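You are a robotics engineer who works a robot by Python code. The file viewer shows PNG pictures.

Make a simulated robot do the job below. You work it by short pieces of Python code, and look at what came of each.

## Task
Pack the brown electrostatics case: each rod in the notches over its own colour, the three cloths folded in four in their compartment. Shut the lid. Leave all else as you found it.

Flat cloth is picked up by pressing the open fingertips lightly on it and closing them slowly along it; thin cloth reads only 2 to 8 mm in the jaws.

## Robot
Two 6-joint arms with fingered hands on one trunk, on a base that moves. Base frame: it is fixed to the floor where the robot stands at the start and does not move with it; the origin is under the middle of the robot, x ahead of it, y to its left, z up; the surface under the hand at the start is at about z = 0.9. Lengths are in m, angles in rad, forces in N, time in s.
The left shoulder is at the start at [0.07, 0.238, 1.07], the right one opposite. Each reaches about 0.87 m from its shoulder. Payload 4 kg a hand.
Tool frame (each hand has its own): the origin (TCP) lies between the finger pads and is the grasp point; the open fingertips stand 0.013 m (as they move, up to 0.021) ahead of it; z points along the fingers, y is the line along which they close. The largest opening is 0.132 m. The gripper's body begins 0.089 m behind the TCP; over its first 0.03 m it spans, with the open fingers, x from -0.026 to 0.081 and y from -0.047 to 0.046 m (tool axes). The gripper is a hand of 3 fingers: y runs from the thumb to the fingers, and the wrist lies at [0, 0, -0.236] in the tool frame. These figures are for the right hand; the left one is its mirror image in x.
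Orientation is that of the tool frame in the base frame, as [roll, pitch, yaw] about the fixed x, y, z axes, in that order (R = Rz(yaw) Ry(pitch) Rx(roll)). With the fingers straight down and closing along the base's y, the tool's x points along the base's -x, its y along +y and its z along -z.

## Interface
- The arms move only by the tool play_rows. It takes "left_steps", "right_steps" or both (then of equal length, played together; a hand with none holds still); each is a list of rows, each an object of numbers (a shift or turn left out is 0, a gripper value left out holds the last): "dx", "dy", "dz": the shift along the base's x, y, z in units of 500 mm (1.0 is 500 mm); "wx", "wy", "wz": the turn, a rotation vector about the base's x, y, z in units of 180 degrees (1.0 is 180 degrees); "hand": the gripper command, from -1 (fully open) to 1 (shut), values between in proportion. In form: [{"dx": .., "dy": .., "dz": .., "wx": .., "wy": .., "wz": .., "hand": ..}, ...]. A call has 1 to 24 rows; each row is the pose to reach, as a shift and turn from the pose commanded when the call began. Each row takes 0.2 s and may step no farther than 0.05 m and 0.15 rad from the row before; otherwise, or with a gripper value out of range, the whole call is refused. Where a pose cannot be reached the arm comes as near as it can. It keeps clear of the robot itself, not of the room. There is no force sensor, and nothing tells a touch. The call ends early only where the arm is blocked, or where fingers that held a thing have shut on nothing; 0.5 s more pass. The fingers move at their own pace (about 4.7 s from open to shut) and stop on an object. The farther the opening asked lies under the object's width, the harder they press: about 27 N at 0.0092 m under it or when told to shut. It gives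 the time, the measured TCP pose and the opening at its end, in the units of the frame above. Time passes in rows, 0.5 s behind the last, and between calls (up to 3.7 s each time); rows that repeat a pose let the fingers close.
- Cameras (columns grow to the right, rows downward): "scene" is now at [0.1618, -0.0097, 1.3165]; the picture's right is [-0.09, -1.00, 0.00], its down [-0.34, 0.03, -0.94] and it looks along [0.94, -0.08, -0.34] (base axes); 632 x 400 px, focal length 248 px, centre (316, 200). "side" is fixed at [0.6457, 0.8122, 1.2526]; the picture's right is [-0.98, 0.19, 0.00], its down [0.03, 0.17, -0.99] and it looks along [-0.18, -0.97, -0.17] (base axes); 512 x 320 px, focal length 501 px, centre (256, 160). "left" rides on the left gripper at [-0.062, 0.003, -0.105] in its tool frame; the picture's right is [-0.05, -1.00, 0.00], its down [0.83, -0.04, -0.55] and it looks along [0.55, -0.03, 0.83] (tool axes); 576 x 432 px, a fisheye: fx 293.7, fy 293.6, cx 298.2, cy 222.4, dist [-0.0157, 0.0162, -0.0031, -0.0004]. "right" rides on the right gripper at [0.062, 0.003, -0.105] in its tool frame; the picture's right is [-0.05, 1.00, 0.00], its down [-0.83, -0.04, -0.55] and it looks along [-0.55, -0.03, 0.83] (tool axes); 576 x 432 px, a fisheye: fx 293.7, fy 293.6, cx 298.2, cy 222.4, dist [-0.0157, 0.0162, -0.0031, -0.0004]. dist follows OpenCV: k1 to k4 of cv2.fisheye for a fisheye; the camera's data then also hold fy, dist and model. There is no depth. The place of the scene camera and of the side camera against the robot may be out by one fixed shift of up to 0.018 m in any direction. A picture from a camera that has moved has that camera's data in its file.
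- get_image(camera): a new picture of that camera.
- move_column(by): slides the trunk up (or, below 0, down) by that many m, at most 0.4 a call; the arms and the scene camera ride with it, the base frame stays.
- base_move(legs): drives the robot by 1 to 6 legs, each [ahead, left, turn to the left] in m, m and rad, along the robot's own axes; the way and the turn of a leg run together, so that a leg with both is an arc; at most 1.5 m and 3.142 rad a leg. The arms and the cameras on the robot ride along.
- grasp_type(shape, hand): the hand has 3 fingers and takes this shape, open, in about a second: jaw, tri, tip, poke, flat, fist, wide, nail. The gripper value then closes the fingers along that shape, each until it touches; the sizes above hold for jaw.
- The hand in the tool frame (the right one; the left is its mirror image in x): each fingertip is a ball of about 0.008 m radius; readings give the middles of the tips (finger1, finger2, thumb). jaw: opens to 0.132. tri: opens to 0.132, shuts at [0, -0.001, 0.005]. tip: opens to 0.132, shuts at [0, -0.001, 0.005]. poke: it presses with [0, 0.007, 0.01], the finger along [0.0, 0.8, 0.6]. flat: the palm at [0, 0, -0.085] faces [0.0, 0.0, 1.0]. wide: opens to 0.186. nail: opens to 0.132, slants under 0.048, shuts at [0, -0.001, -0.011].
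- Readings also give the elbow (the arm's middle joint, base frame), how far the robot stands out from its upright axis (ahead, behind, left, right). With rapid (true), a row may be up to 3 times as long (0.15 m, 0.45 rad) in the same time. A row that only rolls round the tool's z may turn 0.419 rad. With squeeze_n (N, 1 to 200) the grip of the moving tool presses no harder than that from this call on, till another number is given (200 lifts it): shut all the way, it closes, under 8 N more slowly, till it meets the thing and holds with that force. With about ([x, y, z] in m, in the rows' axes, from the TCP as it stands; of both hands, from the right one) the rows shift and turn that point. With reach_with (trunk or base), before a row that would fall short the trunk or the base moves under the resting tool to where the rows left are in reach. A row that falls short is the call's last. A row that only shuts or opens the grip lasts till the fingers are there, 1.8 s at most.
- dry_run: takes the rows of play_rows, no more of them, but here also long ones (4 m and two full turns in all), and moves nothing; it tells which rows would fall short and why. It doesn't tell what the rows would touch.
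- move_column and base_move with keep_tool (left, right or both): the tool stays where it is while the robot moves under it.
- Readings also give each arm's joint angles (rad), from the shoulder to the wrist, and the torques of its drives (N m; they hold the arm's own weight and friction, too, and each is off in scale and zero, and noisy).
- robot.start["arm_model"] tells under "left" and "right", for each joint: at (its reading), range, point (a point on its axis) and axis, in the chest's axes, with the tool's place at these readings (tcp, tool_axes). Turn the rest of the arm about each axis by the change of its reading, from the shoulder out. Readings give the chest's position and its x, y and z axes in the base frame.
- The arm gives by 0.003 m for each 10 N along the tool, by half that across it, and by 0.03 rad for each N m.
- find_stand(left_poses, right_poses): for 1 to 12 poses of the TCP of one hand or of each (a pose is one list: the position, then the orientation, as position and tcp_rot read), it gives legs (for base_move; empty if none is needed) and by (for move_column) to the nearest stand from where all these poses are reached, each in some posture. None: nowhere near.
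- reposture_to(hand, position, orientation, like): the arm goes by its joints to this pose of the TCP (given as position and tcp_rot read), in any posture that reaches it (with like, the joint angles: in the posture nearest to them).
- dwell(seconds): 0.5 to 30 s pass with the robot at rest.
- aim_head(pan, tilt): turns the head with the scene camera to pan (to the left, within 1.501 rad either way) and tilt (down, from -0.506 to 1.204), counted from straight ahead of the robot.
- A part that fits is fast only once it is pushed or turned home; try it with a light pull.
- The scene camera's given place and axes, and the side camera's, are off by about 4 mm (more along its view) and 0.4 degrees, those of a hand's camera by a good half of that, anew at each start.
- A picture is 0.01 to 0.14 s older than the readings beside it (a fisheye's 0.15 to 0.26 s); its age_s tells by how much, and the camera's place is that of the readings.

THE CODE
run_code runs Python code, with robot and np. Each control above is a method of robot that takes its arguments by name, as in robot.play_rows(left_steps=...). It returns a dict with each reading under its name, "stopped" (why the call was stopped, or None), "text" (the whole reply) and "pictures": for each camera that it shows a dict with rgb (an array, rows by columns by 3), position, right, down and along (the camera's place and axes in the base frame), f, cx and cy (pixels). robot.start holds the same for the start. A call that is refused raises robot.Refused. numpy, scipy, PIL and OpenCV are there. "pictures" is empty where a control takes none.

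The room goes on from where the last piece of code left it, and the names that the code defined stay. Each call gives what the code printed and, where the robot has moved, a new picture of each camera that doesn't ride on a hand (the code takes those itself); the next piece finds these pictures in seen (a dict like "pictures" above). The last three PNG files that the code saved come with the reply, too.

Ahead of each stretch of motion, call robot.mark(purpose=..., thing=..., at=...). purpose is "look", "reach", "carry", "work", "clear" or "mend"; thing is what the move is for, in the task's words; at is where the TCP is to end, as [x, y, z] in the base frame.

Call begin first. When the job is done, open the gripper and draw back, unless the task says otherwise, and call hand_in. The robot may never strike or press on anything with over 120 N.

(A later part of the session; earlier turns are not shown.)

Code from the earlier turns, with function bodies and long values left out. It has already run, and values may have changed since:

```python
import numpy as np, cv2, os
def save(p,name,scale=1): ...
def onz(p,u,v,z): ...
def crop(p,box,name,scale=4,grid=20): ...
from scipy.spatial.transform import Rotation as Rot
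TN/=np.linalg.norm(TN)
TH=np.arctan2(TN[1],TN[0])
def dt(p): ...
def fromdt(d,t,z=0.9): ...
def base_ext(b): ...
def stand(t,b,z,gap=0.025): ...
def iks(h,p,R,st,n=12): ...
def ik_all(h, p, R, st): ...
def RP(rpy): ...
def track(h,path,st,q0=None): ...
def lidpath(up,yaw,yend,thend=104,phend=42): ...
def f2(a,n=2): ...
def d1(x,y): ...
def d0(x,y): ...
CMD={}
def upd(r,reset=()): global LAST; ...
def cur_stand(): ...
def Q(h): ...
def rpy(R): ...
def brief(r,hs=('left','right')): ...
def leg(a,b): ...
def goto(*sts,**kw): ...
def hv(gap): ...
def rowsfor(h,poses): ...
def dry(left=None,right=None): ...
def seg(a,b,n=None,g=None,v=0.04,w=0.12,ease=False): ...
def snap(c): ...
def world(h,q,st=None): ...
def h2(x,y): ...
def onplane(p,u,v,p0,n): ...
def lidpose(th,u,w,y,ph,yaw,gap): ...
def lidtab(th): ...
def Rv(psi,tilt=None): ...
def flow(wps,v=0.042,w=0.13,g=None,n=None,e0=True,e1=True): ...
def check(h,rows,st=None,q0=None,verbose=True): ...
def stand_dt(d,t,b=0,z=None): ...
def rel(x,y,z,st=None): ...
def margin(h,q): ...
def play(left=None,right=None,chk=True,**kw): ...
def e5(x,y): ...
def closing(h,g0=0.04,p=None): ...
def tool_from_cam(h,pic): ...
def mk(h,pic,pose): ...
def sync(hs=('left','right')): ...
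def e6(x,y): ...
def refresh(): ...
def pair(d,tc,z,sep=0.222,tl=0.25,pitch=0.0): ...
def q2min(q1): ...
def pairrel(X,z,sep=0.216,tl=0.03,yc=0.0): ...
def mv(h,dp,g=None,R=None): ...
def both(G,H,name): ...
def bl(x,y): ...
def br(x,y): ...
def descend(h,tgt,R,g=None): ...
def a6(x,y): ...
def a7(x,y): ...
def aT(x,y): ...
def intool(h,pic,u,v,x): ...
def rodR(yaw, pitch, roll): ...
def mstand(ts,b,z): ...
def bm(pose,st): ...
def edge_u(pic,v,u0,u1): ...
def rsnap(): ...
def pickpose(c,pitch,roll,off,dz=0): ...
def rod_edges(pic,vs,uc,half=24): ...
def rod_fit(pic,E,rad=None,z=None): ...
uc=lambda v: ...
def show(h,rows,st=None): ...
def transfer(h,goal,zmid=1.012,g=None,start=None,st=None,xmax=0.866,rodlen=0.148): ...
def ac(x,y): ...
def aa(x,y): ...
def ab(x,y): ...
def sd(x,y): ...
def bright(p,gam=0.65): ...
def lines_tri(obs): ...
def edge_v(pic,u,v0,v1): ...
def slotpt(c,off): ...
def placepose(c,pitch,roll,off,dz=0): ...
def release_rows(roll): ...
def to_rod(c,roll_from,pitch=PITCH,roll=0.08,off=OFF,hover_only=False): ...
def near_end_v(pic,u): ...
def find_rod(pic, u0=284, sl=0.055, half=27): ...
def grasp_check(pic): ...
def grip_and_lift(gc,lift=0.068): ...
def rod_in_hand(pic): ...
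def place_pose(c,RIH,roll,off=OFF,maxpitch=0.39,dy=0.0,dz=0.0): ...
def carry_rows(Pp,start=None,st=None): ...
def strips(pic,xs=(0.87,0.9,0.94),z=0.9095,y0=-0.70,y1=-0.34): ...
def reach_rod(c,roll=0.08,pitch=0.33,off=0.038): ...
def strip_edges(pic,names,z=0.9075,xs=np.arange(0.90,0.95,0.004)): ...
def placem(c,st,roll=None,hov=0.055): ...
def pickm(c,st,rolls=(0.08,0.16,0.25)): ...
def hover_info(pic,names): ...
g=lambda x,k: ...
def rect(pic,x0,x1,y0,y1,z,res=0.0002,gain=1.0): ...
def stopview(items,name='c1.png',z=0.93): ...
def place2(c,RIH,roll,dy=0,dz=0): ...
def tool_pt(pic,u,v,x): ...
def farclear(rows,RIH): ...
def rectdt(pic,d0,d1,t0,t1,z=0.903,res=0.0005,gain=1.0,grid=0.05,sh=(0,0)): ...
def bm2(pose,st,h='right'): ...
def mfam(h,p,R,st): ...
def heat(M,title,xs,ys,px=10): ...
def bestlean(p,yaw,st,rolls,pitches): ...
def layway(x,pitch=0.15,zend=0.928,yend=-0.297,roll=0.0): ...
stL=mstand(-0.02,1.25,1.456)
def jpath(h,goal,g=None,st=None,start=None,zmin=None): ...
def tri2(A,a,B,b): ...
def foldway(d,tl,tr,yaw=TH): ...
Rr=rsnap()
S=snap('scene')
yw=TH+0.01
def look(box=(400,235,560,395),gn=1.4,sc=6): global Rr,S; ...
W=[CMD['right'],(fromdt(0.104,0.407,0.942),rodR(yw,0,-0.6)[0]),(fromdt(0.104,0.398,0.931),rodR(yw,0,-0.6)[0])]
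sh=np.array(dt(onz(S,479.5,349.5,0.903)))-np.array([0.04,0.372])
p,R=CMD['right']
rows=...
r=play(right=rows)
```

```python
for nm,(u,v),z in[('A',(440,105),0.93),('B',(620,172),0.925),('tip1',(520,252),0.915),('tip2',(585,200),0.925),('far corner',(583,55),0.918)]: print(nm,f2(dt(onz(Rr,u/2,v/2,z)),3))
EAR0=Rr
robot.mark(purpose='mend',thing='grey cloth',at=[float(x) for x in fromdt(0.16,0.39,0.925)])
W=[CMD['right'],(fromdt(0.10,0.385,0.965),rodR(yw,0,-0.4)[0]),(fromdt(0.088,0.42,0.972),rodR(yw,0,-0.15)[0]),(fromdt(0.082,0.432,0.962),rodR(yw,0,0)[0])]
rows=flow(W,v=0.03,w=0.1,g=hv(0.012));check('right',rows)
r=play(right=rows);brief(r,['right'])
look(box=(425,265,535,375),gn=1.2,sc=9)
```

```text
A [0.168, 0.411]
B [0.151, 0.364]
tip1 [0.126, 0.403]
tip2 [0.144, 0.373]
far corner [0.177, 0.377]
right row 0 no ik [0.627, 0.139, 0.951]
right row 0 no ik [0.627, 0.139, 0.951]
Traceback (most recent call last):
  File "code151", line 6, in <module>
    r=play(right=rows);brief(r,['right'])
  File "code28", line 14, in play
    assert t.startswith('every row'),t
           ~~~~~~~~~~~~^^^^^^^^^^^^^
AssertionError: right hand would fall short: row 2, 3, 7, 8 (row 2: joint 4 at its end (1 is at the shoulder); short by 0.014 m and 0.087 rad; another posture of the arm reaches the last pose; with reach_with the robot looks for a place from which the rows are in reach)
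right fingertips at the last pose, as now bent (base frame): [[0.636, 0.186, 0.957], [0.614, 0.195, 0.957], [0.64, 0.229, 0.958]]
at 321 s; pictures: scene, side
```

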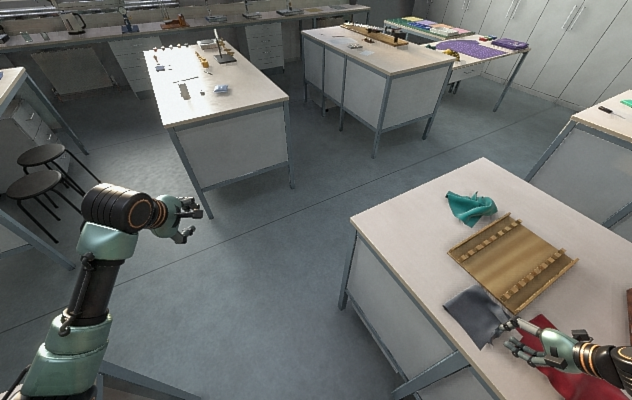

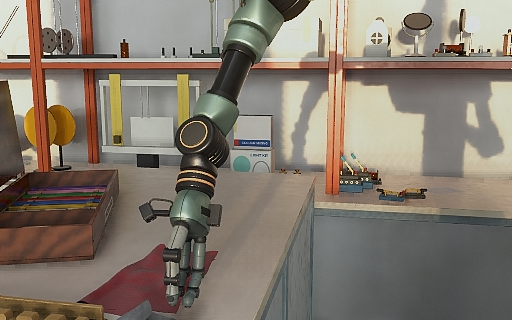

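```python
def jrows(h,goal,g=None,n=None,q0=None,dq=0.2,st=None):
    st=st or cur_stand();qa=Q(h) if q0 is None else q0
    qb=min([q for q in ik_all(h,goal[0],goal[1],st) if q[5]<0 and q[1]<np.pi/2],key=lambda q:np.abs(q-qa).sum())
    off=CMD[h][0]-np.array(world(h,qa,st)[0]);Ro=CMD[h][1]@world(h,qa,st)[1].T
    def at(s):
        w=world(h,qa+(qb-qa)*s,st);return (np.array(w[0])+off*(1-s),Rot.from_rotvec(Rot.from_matrix(Ro).as_rotvec()*(1-s)).as_matrix()@w[1],g)
    n=n or max(3,int(np.ceil(np.abs(qb-qa).max()/dq)))
    while True:
        ss=[0.5*s+0.5*(3*s*s-2*s**3) for s in np.arange(0,n+1)/n];X=[at(s) for s in ss]
        if all(np.linalg.norm(a[0]-b[0])<0.046 and Rot.from_matrix(a[1]@b[1].T).magnitude()<0.14 for a,b in zip(X[:-1],X[1:])): break
        n+=1
    X[-1]=(goal[0],goal[1],g);return X[1:]
goal=(fromdt(0.082,0.432,0.965),rodR(yw,0,0)[0])
rows=jrows('right',goal,hv(0.012),dq=0.27);check('right',rows)
for x in rows: print(f2(dt(x[0]),3),round(x[0][2],3),f2(x[1][:,2],2))
print(dry(right=rows))
```

```text
right 12 rows, margin 0.2 (0, [-0.91, 1.37, 1.62, 2.55, -0.33, 1.52]) max step 0.2 end [-0.11, 0.77, 1.72, 0.76, -1.57, 2.72]
[0.09, 0.372] 0.95 [0.17, 0.57, -0.81]
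[0.073, 0.385] 0.956 [0.11, 0.61, -0.78]
[0.052, 0.397] 0.961 [0.03, 0.64, -0.77]
[0.033, 0.406] 0.963 [-0.05, 0.64, -0.77]
[0.019, 0.411] 0.961 [-0.12, 0.61, -0.79]
[0.012, 0.413] 0.956 [-0.17, 0.54, -0.82]
[0.013, 0.416] 0.951 [-0.19, 0.45, -0.87]
[0.023, 0.418] 0.947 [-0.17, 0.35, -0.92]
[0.038, 0.421] 0.947 [-0.14, 0.25, -0.96]
[0.054, 0.425] 0.951 [-0.09, 0.15, -0.99]
[0.07, 0.429] 0.958 [-0.04, 0.06, -1.0]
[0.082, 0.432] 0.965 [0.0, 0.0, -1.0]
every row is in reach
right fingertips at the last pose, as now bent (base frame): [[0.636, 0.186, 0.96], [0.614, 0.195, 0.96], [0.64, 0.229, 0.961]]
at 321 s; pictures: scene, side
```

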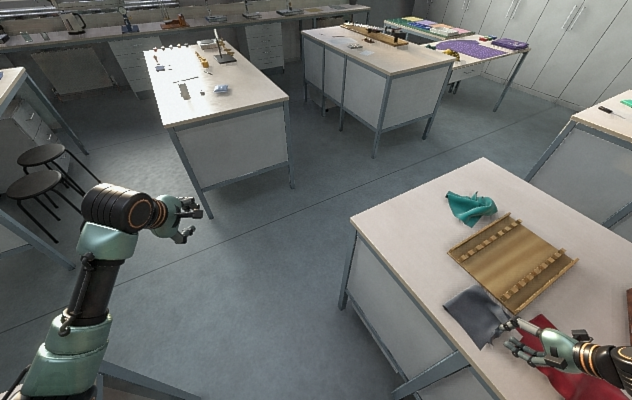

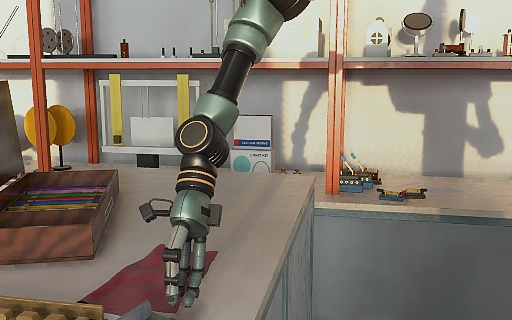

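```python
def wrows(h,goal,g=None,st=None,start=None,q0=None,v=0.04,w=0.12,lift=0.0,n=None):
    st=st or cur_stand();p0,R0=start or CMD[h];qa=Q(h) if q0 is None else q0
    s0=ik_all(h,p0,R0,st)
    if s0: qa=min(s0,key=lambda q:np.abs(q-qa).sum())
    qb=min([q for q in ik_all(h,goal[0],goal[1],st) if q[5]<0 and q[1]<np.pi/2],key=lambda q:np.abs(q-qa).sum())
    rv=Rot.from_matrix(goal[1]@R0.T).as_rotvec();W=[(p0,R0)]
    for s in(0.15,0.33,0.5,0.67,0.85):
        wr=world(h,qa+(qb-qa)*s,st)[2][4];R=Rot.from_rotvec(rv*s).as_matrix()@R0
        W.append((wr+0.2364*R[:,2]+[0,0,lift*np.sin(np.pi*s)],R))
    return flow(W+[goal],v=v,w=w,g=g,n=n)
rows=wrows('right',goal,hv(0.012),w=0.09);check('right',rows)
for x in rows: print(f2(dt(x[0]),3),round(x[0][2],3),f2(x[1][:,2],2))
assert min(x[0][2] for x in rows)>0.944
r=play(right=rows);brief(r,['right'])
look(box=(425,265,535,375),gn=1.2,sc=9)
```

```text
right 8 rows, margin 0.22 (0, [-0.89, 1.35, 1.62, 2.2, -0.29, 1.86]) max step 0.52 end [-0.11, 0.77, 1.72, 0.76, -1.57, 2.72]
[0.103, 0.361] 0.94 [0.19, 0.49, -0.85]
[0.101, 0.364] 0.932 [0.17, 0.43, -0.89]
[0.099, 0.371] 0.927 [0.14, 0.35, -0.93]
[0.096, 0.382] 0.925 [0.11, 0.27, -0.96]
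[0.093, 0.394] 0.929 [0.08, 0.2, -0.98]
[0.089, 0.409] 0.939 [0.05, 0.11, -0.99]
[0.085, 0.424] 0.954 [0.02, 0.04, -1.0]
[0.082, 0.432] 0.965 [0.0, 0.0, -1.0]
Traceback (most recent call last):
  File "code153", line 13, in <module>
    assert min(x[0][2] for x in rows)>0.944
           ^^^^^^^^^^^^^^^^^^^^^^^^^^^^^^^^
AssertionError
at 321 s; pictures: none, as the robot has not moved
```

```python
W=[CMD['right'],(fromdt(0.10,0.378,0.953),rodR(yw,0,-0.58)[0]),(fromdt(0.094,0.405,0.963),rodR(yw,0,-0.5)[0]),(fromdt(0.087,0.43,0.969),rodR(yw,0,-0.28)[0]),(fromdt(0.082,0.435,0.965),rodR(yw,0,0)[0])]
rows=flow(W,v=0.016,w=0.1,g=hv(0.012));q=check('right',rows)
assert q is not None
r=play(right=rows);brief(r,['right'])
look(box=(425,265,535,375),gn=1.2,sc=9)
```

```text
right 10 rows, margin 0.14 (1, [-0.93, 1.43, 1.67, 2.37, -0.23, 1.77]) max step 0.41 end [-0.1, 0.75, 1.72, 0.75, -1.58, 2.71]
right 10 rows, margin 0.14 (1, [-0.93, 1.43, 1.67, 2.37, -0.23, 1.77]) max step 0.41 end [-0.1, 0.75, 1.72, 0.75, -1.58, 2.71]
t 323.7 stopped: None stand [0.05, 0.321, 0.666, 1.456]
  right [0.6323, 0.2124, 0.966] dt [0.0805, 0.4351] err [-0.0013, 0.0007, 0.001] rot 0.001 gap 0.0121 q [-0.1, 0.76, 1.73, 0.75, -1.58, 2.72] tq [3.8, 8.3, 5.2, -0.1, -0.0, 0.0]
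at 324 s; pictures: scene, side, r.png, c1.png
```

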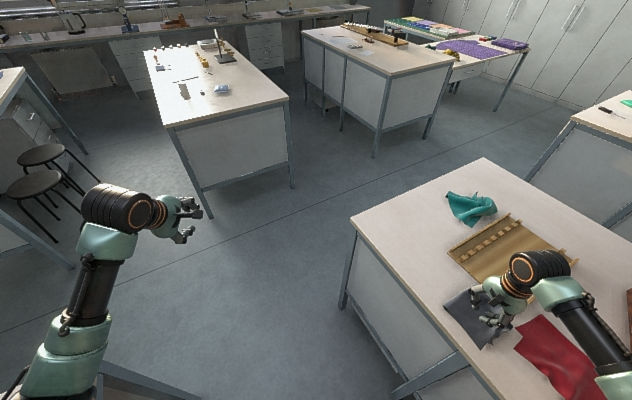

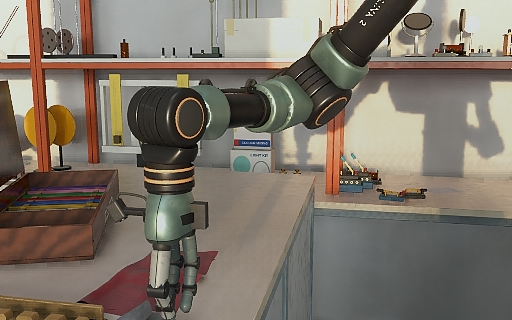

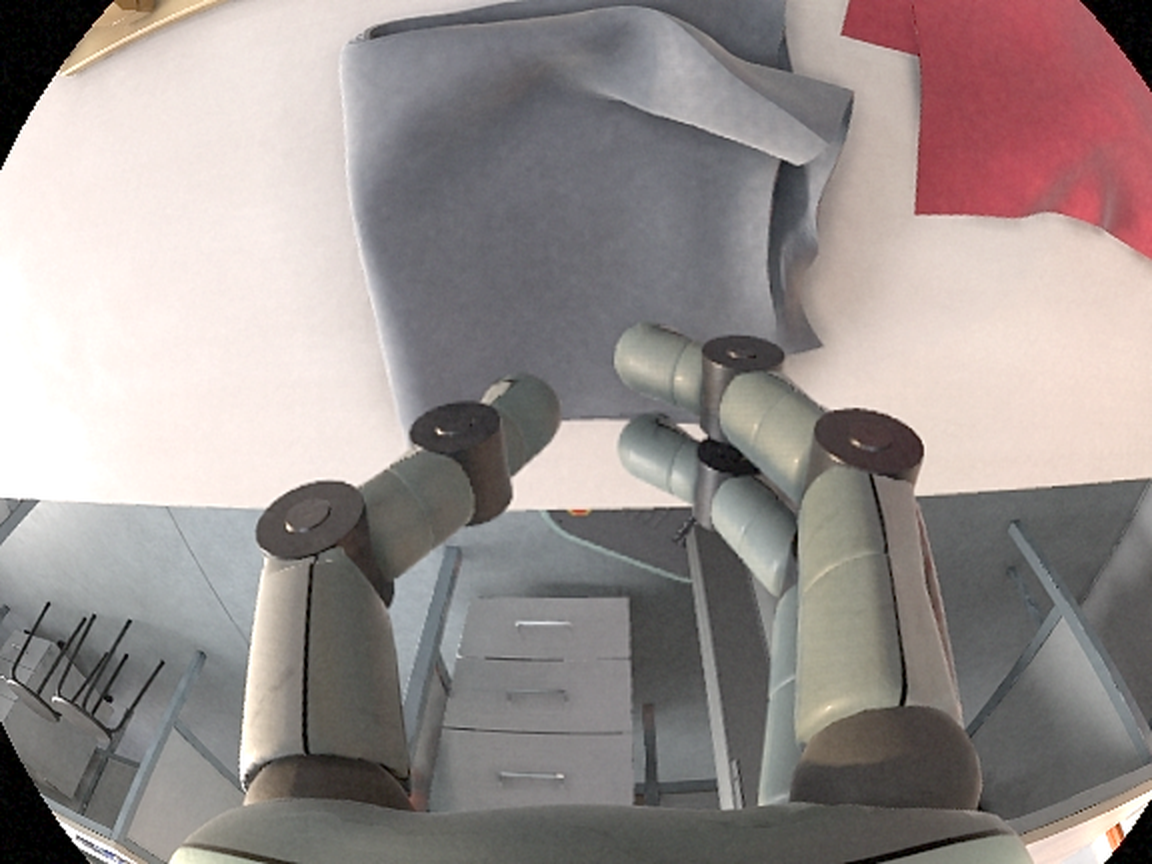

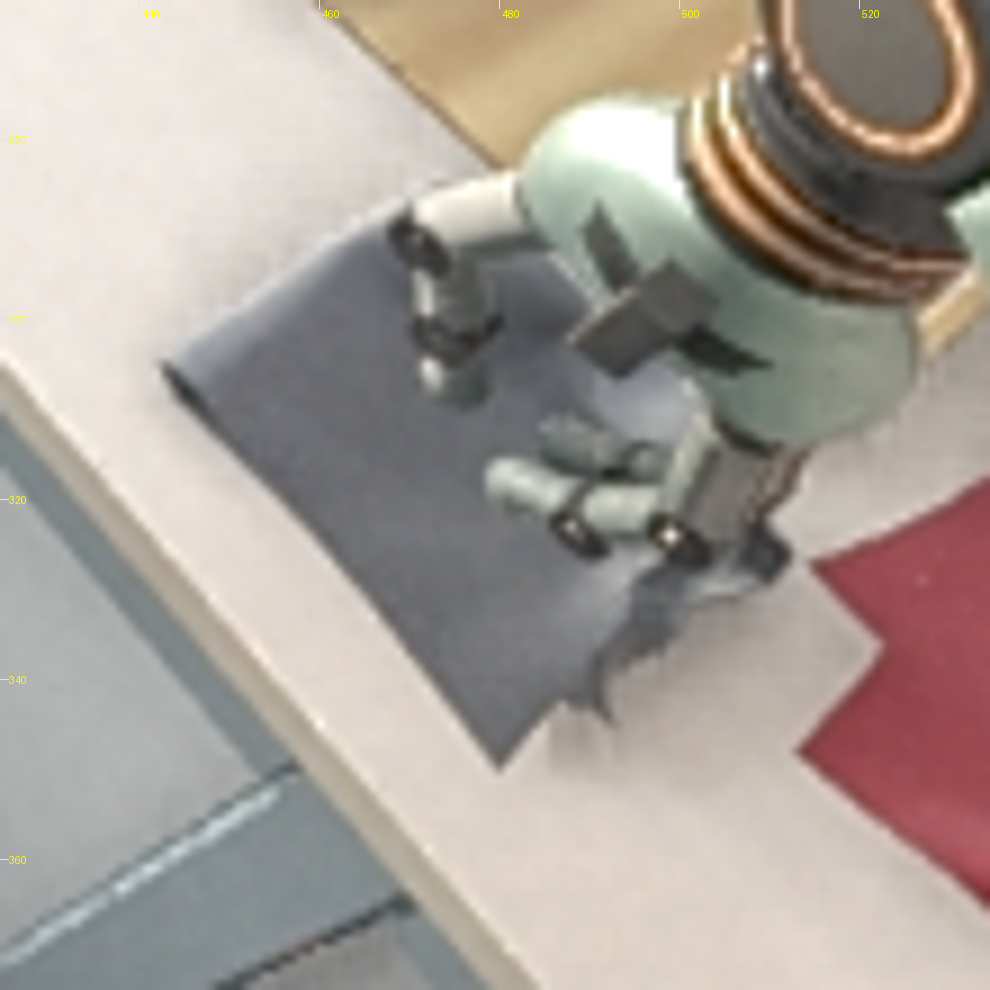

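```python
for nm,a,b in[('tip',(520,252),(803,165)),('hinge end',(628,175),(850,92)),('A',(440,105),(655,10)),('inner corner',(652,455),(820,346)),('2nd fold far',(305,135),(345,45)),('edge',(580,330),(770,270)),('ear root',(452,175),(600,95))]:
    X,e=tri2(EAR0,(a[0]/2,a[1]/2),Rr,(b[0]/2,b[1]/2));print(nm,f2(dt(X),3),round(X[2],3),round(e,4))
rectdt(Rr,0.02,0.2,0.33,0.53,z=0.915,res=0.00022,gain=1.2,grid=0.02).save('c1.png')
```

```text
tip [0.131, 0.384] 0.936 0.0049
hinge end [0.149, 0.365] 0.92 0.0013
A [0.167, 0.416] 0.925 0.003
inner corner [0.071, 0.364] 0.911 0.0013
2nd fold far [0.167, 0.491] 0.924 0.0016
edge [0.101, 0.385] 0.914 0.0103
ear root [0.146, 0.43] 0.912 0.0028
at 324 s; pictures: c1.png
```

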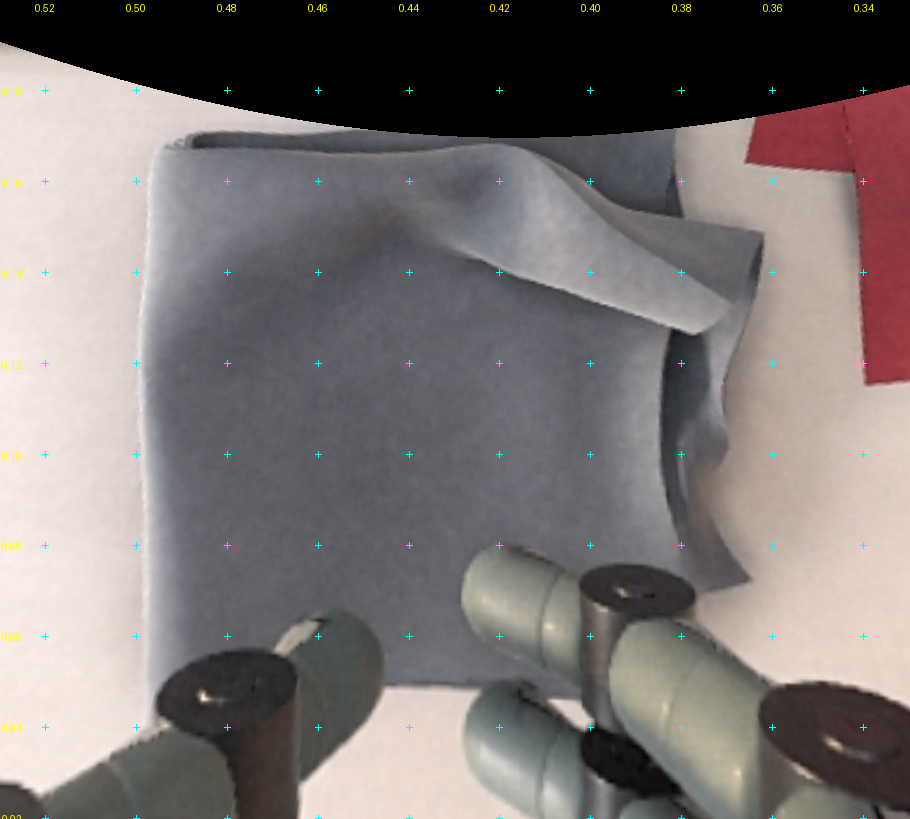

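```python
R0=rodR(yw,0,0)[0]
W=[CMD['right']]+[(fromdt(d,t,z),R0) for d,t,z in((0.09,0.415,0.935),(0.105,0.407,0.9255),(0.138,0.404,0.9255),(0.162,0.402,0.933),(0.166,0.404,0.95),(0.15,0.435,0.975),(0.125,0.47,0.985))]
rows=flow(W,v=0.014,w=0.1,g=hv(0.012));q=check('right',rows)
r=play(right=rows);brief(r,['right'])
look(box=(425,265,535,375),gn=1.2,sc=9)
rectdt(Rr,0.02,0.2,0.33,0.53,z=0.91,res=0.00022,gain=1.2,grid=0.02).save('c2.png')
```

```text
right 18 rows, margin 0.3 (0, [-0.11, 0.75, 1.7, 0.75, -1.56, 2.7]) max step 0.05 end [0.12, 0.69, 1.54, 0.69, -1.66, 2.6]
right 18 rows, margin 0.3 (0, [-0.11, 0.75, 1.7, 0.75, -1.56, 2.7]) max step 0.05 end [0.12, 0.69, 1.54, 0.69, -1.66, 2.6]
t 328.1 stopped: None stand [0.05, 0.321, 0.666, 1.456]
  right [0.6863, 0.2275, 0.9848] dt [0.1249, 0.4695] err [-0.0003, -0.0004, -0.0002] rot 0.003 gap 0.0121 q [0.11, 0.7, 1.55, 0.69, -1.66, 2.6] tq [6.2, 7.6, 5.2, -0.1, 0.0, -0.0]
at 328 s; pictures: scene, side, r.png, c1.png, c2.png
```

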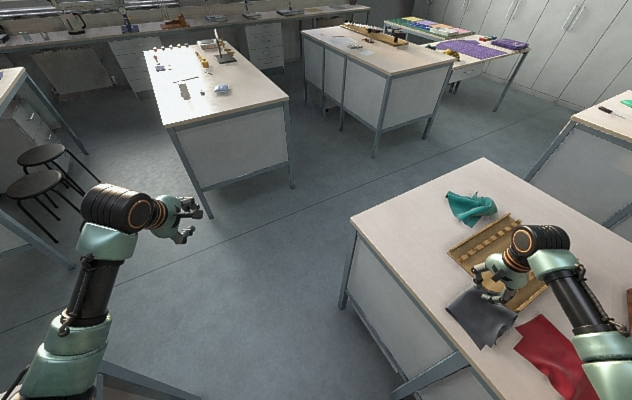

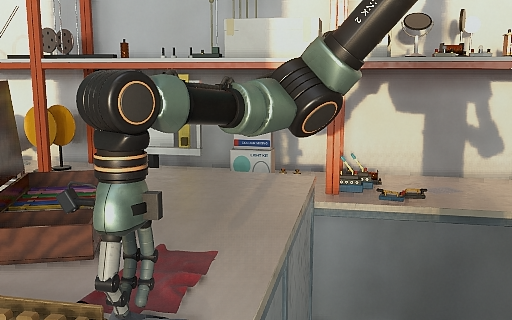

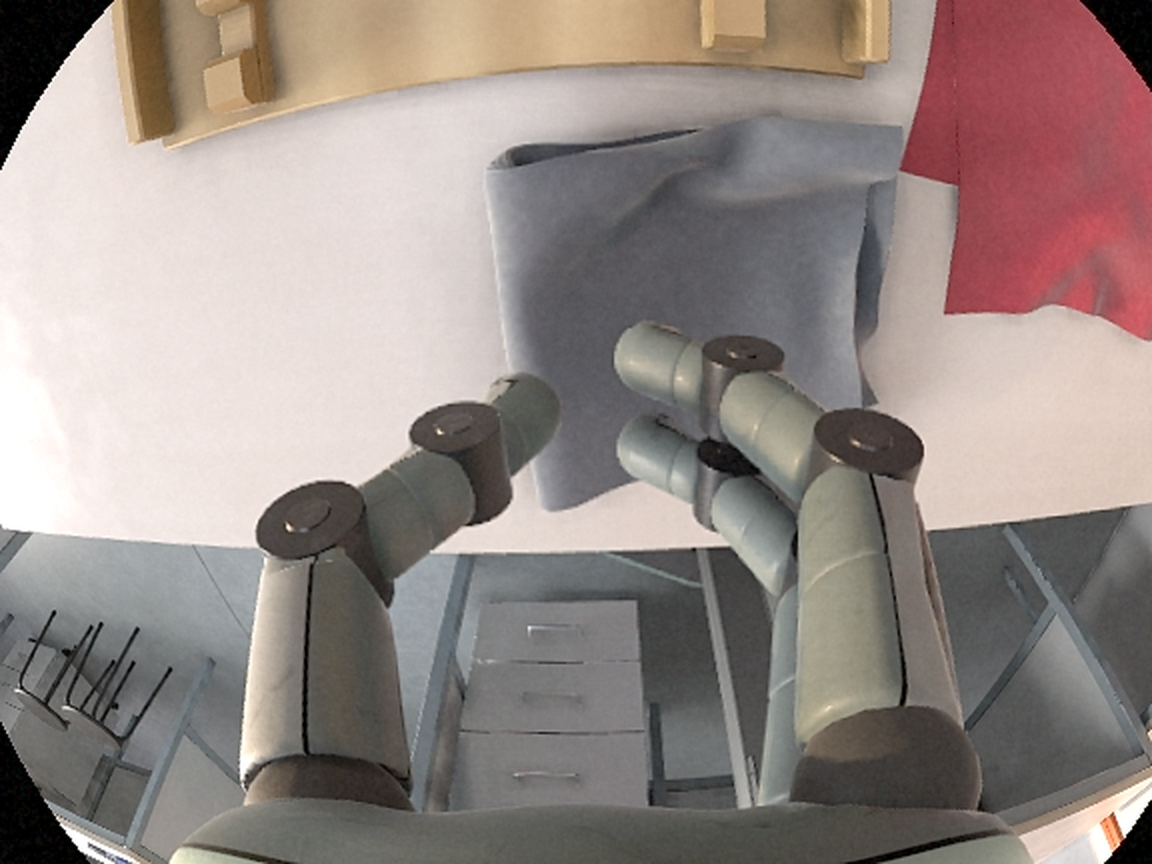

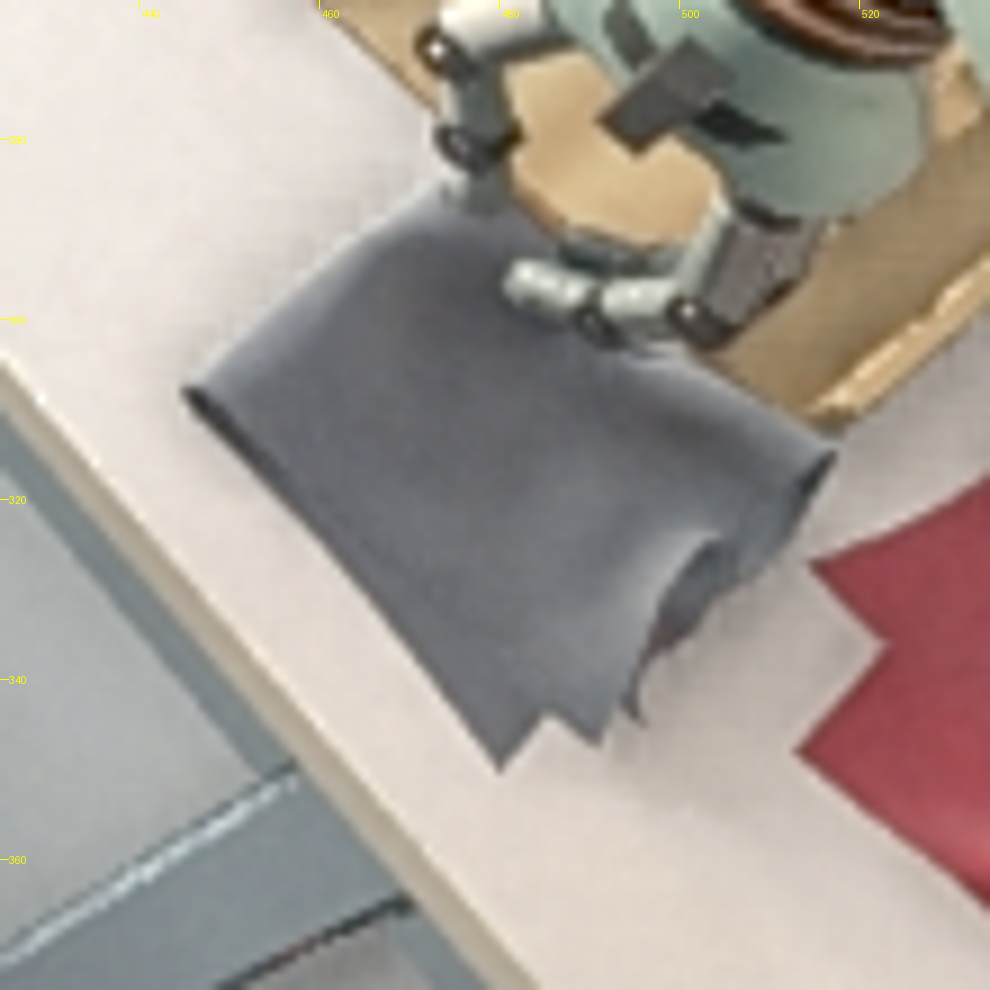

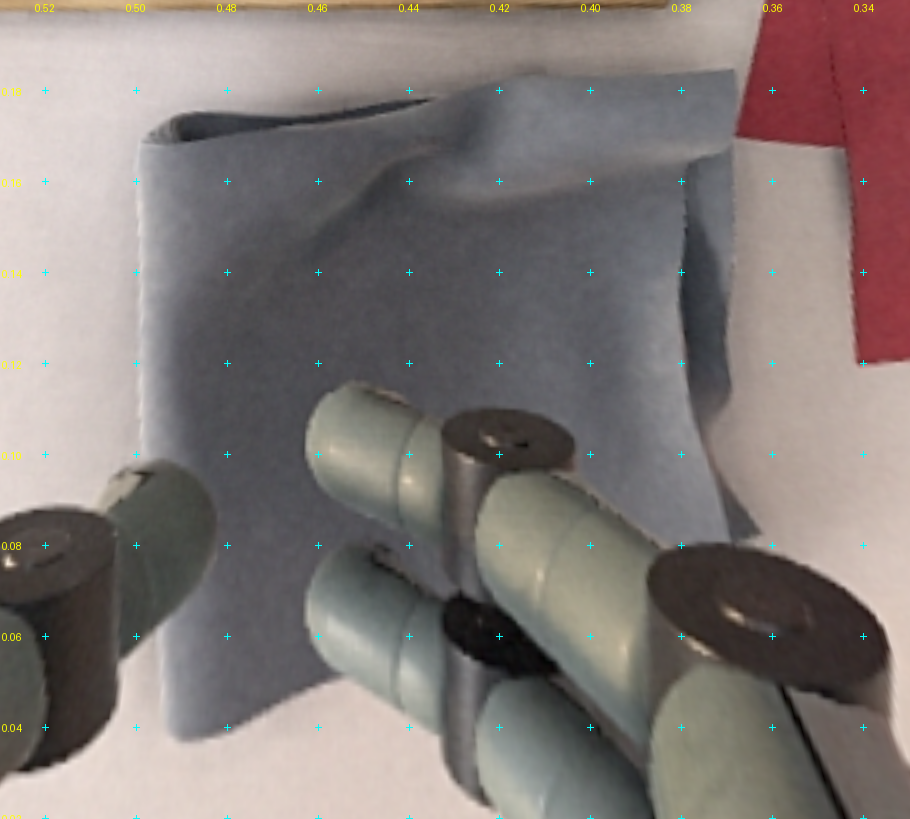

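```python
Rg=rodR(TH+0.02,0,0.08)[0];tg=fromdt(0.111,0.4865,0.9128)
robot.mark(purpose='reach',thing='grey cloth',at=[float(x) for x in tg])
r=play(right=descend('right',tg,Rg,hv(0.026)),squeeze_n=11);brief(r,['right']);print(LAST['right_fingertips'])
robot.mark(purpose='carry',thing='grey cloth',at=[0.925,-0.297,0.928])
yv=Rg[:,1].copy();yv[2]=0
rows=[(tg+yv*(0.026-g_)/2,Rg,hv(g_)) for g_ in(0.021,0.016,0.011,0.006,0)]
rows+=[(rows[-1][0],Rg,1.0)]
r=play(right=rows,chk=False);brief(r,['right']);print(LAST['right_fingertips'])
Rr=rsnap();save(Rr,'c3.png',2)
assert r['right_finger_gap']>0.004
p0=CMD['right'][0].copy();R0=rodR(TH+0.02,0,0)[0]
r=play(right=flow([CMD['right'],(p0+[0,0,0.03]+yv*0.003,Rg),(p0+[0,0,0.075]+yv*0.02,R0)],v=0.022,g=1.0));brief(r,['right'])
look(box=(425,250,545,370),gn=1.2,sc=8)
```

```text
right 6 rows, margin 0.34 (0, [0.13, 0.64, 1.51, 0.63, -1.67, 2.57]) max step 0.1 end [0.2, 0.48, 1.31, 0.42, -1.61, 2.48]
t 329.8 stopped: None stand [0.049, 0.321, 0.666, 1.456]
  right [0.6797, 0.2496, 0.9155] dt [0.1104, 0.4875] err [-0.0002, 0.0011, 0.0027] rot 0.006 gap 0.0267 q [0.2, 0.48, 1.32, 0.42, -1.61, 2.48] tq [5.0, 5.0, 4.5, -0.2, -0.0, 0.0]
[[0.0119, 0.0211, 0.0043], [-0.0118, 0.0212, 0.0049], [-0.0005, -0.0205, 0.004]]
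t 331.5 stopped: None stand [0.049, 0.321, 0.666, 1.456]
  right [0.6755, 0.2377, 0.9144] dt [0.111, 0.4749] err [0.0003, 0.0013, 0.0016] rot 0.006 gap 0.01 q [0.17, 0.51, 1.35, 0.45, -1.6, 2.49] tq [5.0, 6.4, 4.4, -0.2, -0.3, 0.0]
[[0.0124, 0.0092, 0.0028], [-0.0124, 0.0096, 0.0026], [0.0004, -0.0099, 0.0023]]
right 5 rows, margin 0.31 (2, [0.12, 0.61, 1.51, 0.57, -1.69, 2.57]) max step 0.11 end [0.03, 0.75, 1.63, 0.75, -1.64, 2.64]
t 333.0 stopped: None stand [0.05, 0.321, 0.666, 1.456]
  right [0.668, 0.2177, 0.9879] dt [0.1116, 0.4535] err [-0.0001, -0.0001, 0.0001] rot 0.004 gap 0.0044 q [0.03, 0.75, 1.64, 0.75, -1.64, 2.65] tq [5.6, 7.9, 4.8, -0.0, -0.1, -0.0]
at 333 s; pictures: scene, side, c3.png, r.png, c1.png
```

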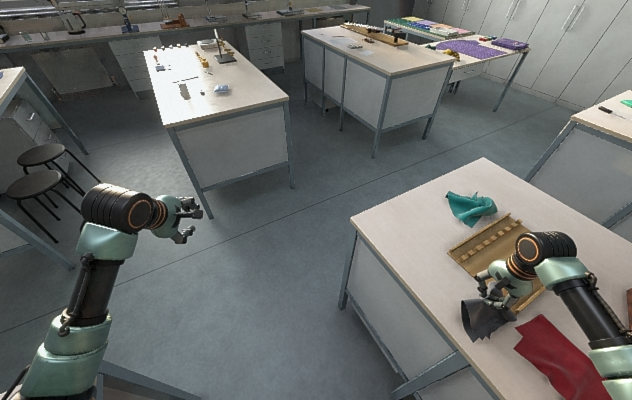

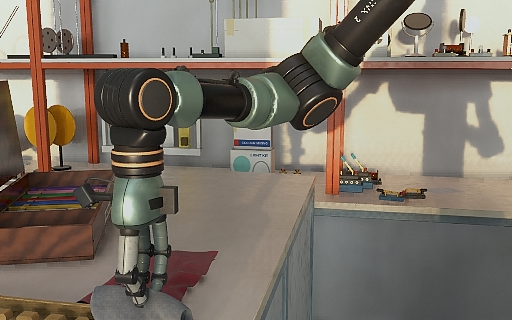

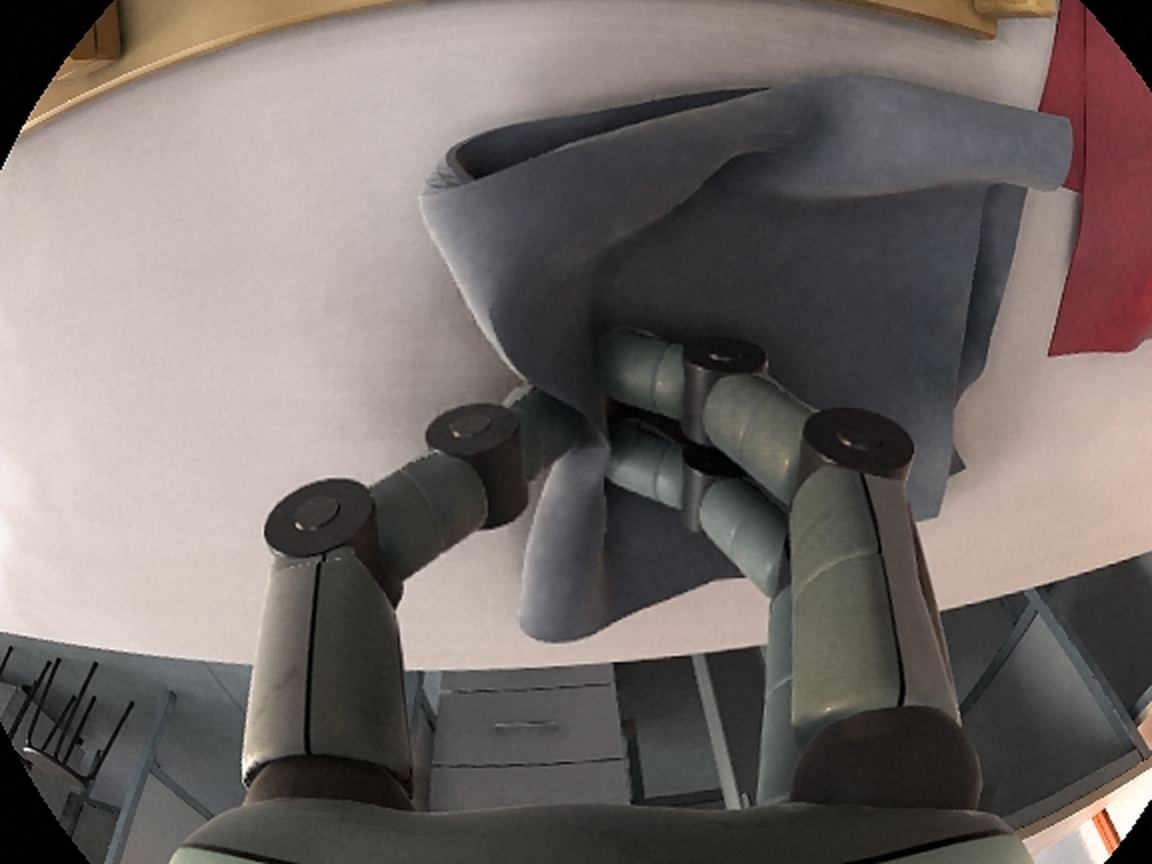

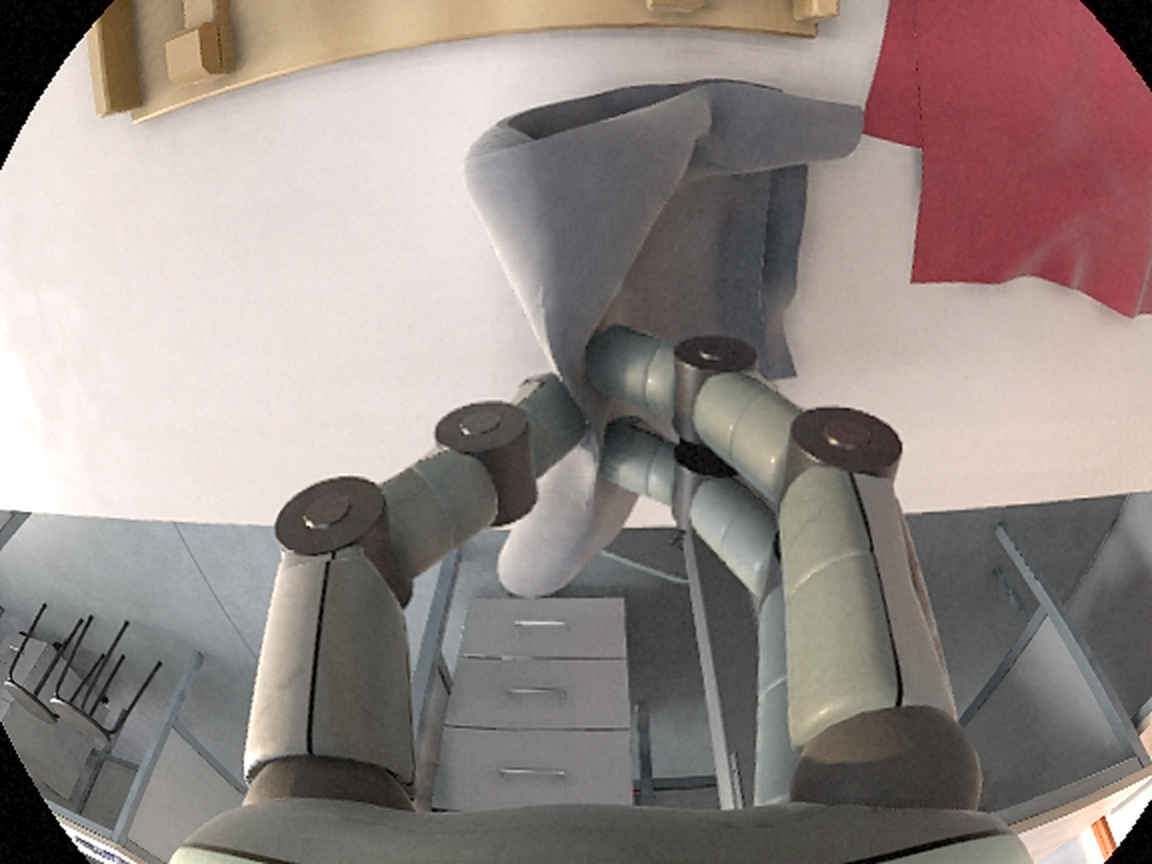

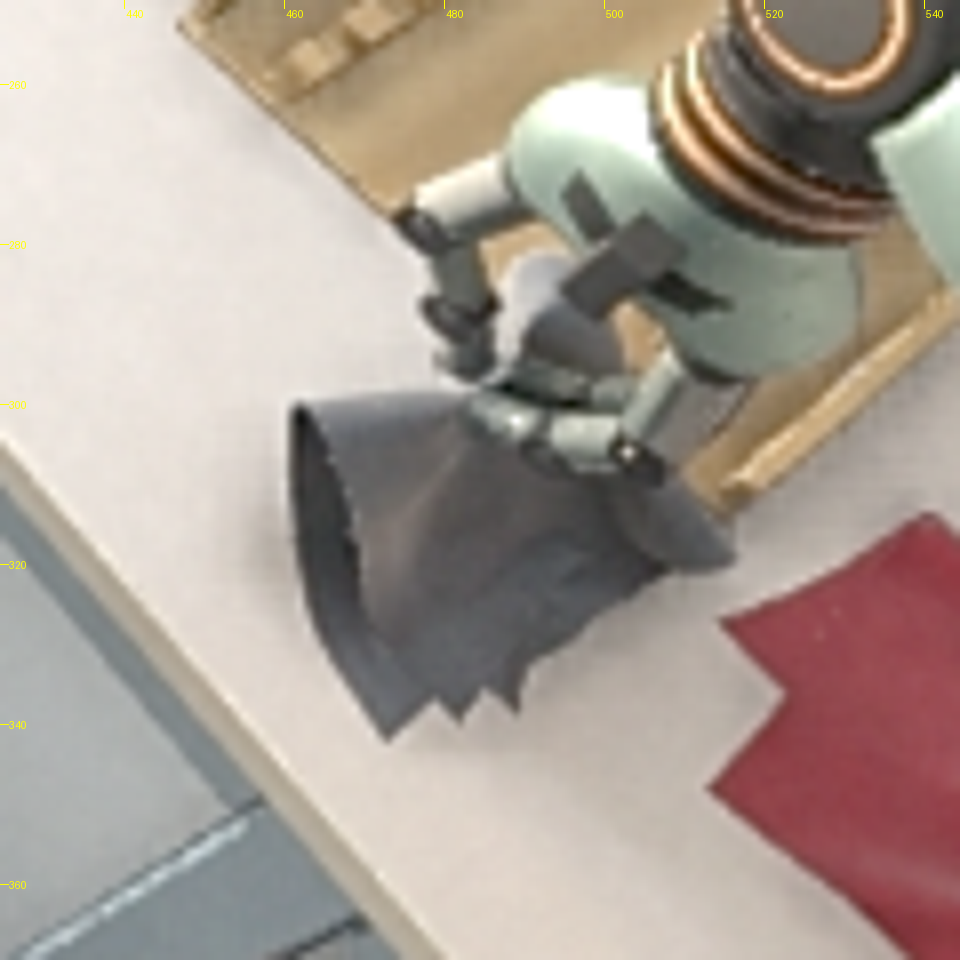

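```python
p0,R0=CMD['right']
rows=flow([CMD['right'],(p0+[0,0,0.04]+yv*0.012+TN*0.004,R0),(p0+[0,0,0.08]+yv*0.018+TN*0.02,R0)],v=0.022,g=1.0);check('right',rows)
r=play(right=rows,squeeze_n=15);brief(r,['right'])
look(box=(425,230,565,370),gn=1.2,sc=7)
print([round(float(bm2(p,stL)),2) for p in layway(0.935)])
```

```text
right 6 rows, margin 0.25 (4, [0.0, 1.0, 1.74, 1.0, -1.67, 2.75]) max step 0.06 end [0.01, 1.02, 1.74, 1.02, -1.67, 2.75]
right 6 rows, margin 0.25 (4, [0.0, 1.0, 1.74, 1.0, -1.67, 2.75]) max step 0.06 end [0.01, 1.02, 1.74, 1.02, -1.67, 2.75]
t 334.6 stopped: None stand [0.05, 0.32, 0.666, 1.456]
  right [0.6803, 0.1937, 1.0677] dt [0.132, 0.4359] err [0.0001, 0.0002, -0.0001] rot 0.004 gap 0.0037 q [0.01, 1.02, 1.74, 1.02, -1.67, 2.75] tq [5.3, 10.0, 3.6, -0.0, -0.1, -0.0]
[0.35, 0.5, 0.57, 0.45, 0.17]
at 336 s; pictures: scene, side, r.png, c1.png
```

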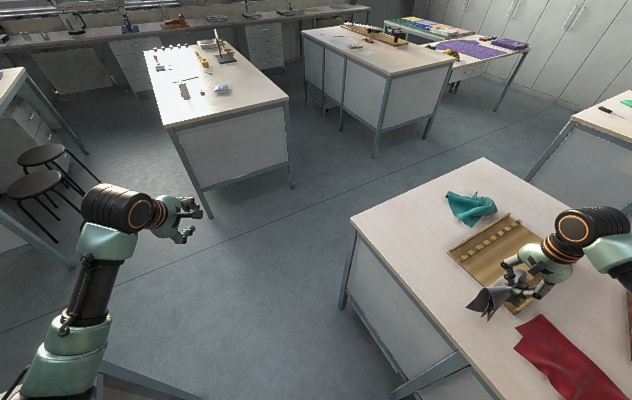

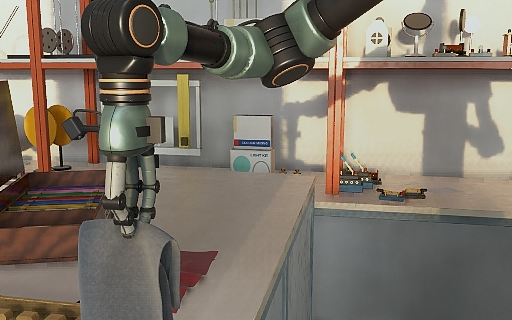

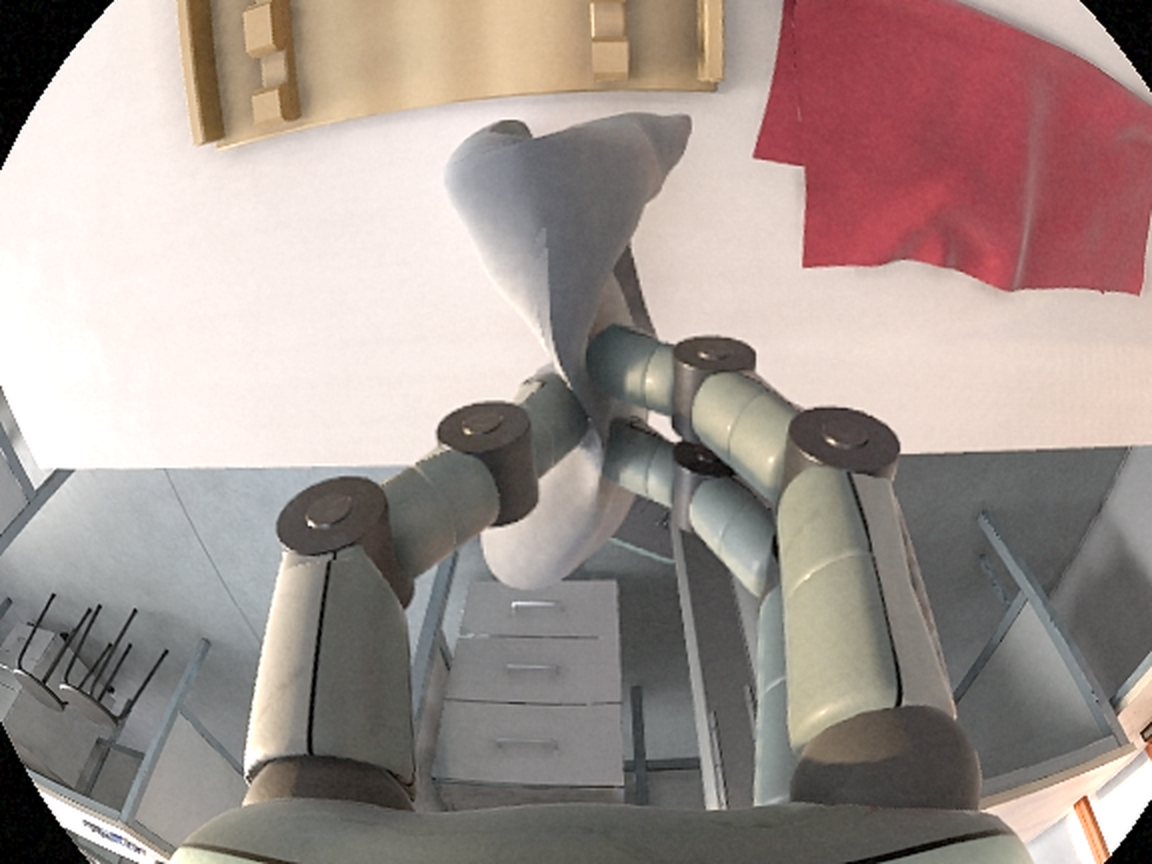

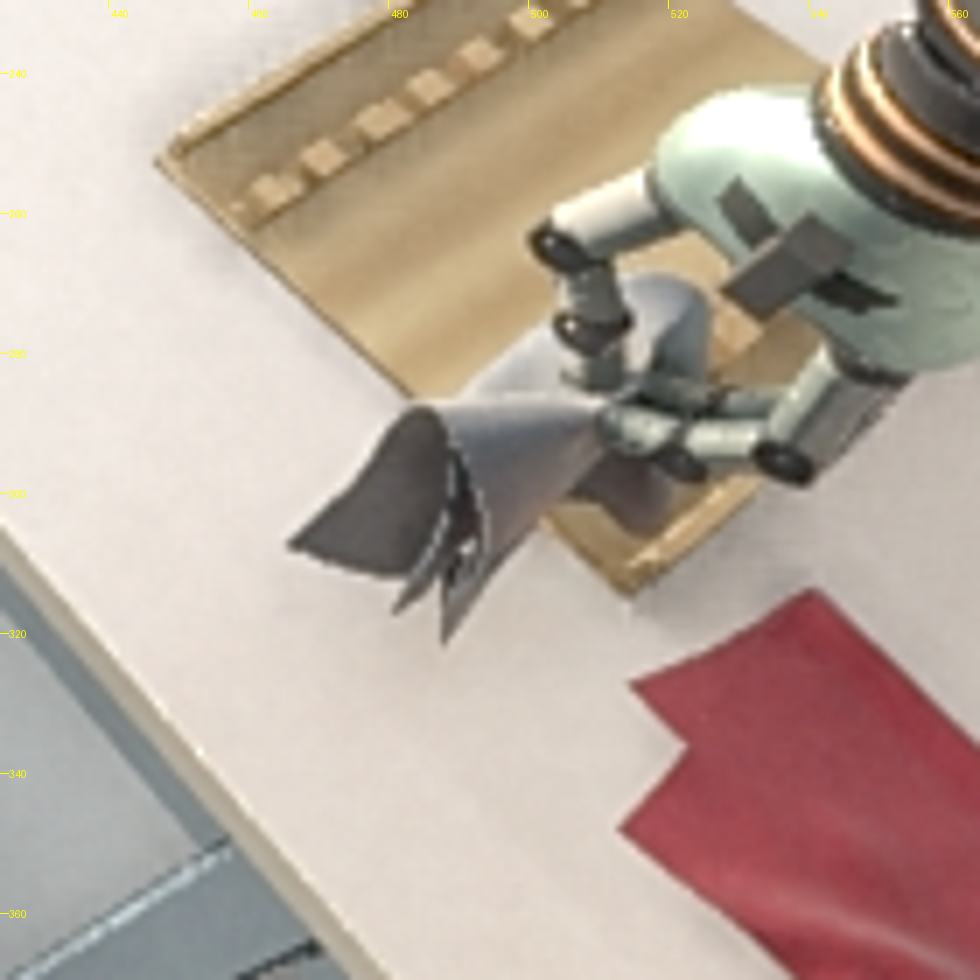

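```python
r=goto(stL);sync();brief(r,['right'])
LW=layway(0.932)
rows1=wrows('right',LW[0],1.0,v=0.04,w=0.11);print([f2(x[0],3) for x in rows1]);assert check('right',rows1) is not None
rows=flow([CMD['right']]+[(x[0],x[1]) for x in rows1[1:-1:2]]+LW[:3],v=0.028,w=0.1,g=1.0);check('right',rows);print([f2(x[0],3) for x in rows])
assert r['right_finger_gap']>0.002
```

```text
left sync shift [0.0015, 0.0031, -0.0004] 0.0027
right sync shift [-0.0003, 0.0015, -0.0] 0.0023
t 339.8 stopped: None stand [0.135, -0.069, 0.863, 1.456]
  right [0.7778, -0.0697, 1.0674] dt [0.3208, 0.2301] err [0.0, 0.0, 0.0] rot 0.0 gap 0.0037 q [0.01, 1.02, 1.74, 1.02, -1.67, 2.75] tq [5.5, 9.5, 3.3, -0.1, -0.1, -0.0]
[[0.794, -0.071, 1.069], [0.822, -0.075, 1.071], [0.854, -0.08, 1.073], [0.887, -0.085, 1.073], [0.916, -0.086, 1.072], [0.932, -0.085, 1.07]]
right 6 rows, margin 0.28 (2, [0.25, 0.92, 1.43, 0.88, -1.72, 2.42]) max step 0.17 end [0.58, 0.8, 1.0, 0.63, -1.67, 2.04]
right 12 rows, margin 0.28 (3, [0.31, 0.9, 1.35, 0.84, -1.72, 2.34]) max step 0.18 end [0.14, 1.02, 1.03, 0.96, -1.28, 2.0]
[[0.791, -0.07, 1.069], [0.816, -0.074, 1.071], [0.843, -0.079, 1.072], [0.871, -0.084, 1.073], [0.899, -0.085, 1.073], [0.927, -0.085, 1.071], [0.932, -0.105, 1.06], [0.932, -0.131, 1.049], [0.932, -0.156, 1.037], [0.932, -0.179, 1.022], [0.932, -0.199, 1.007], [0.932, -0.21, 0.998]]
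at 340 s; pictures: scene, side
```

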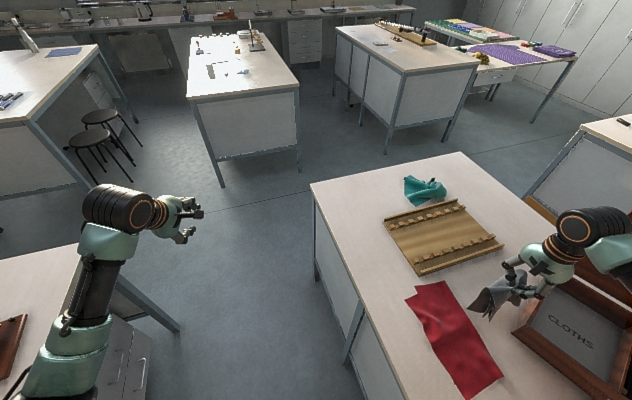

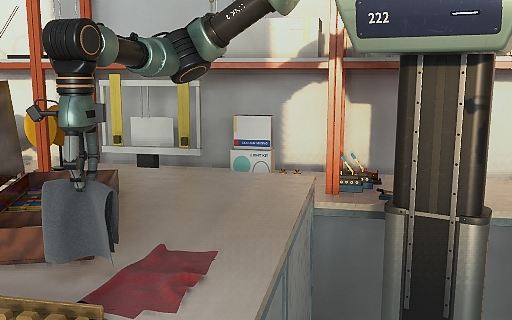

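```python
r=play(right=rows);brief(r,['right'])
look(box=(492,240,632,380),gn=1.3,sc=7)
Sd=snap('side');crop(Sd,(0,150,150,280),'c2.png',6,20)
```

```text
right 12 rows, margin 0.28 (3, [0.31, 0.9, 1.35, 0.84, -1.72, 2.34]) max step 0.18 end [0.14, 1.02, 1.03, 0.96, -1.28, 2.0]
t 344.0 stopped: None stand [0.135, -0.068, 0.863, 1.456]
  right [0.9309, -0.2105, 0.998] dt [0.5166, 0.1561] err [-0.0011, -0.0005, 0.0] rot 0.002 gap 0.0037 q [0.12, 1.03, 1.04, 0.98, -1.28, 2.0] tq [5.1, 12.9, 3.2, -0.1, 0.1, -0.0]
at 344 s; pictures: scene, side, r.png, c1.png, c2.png
```

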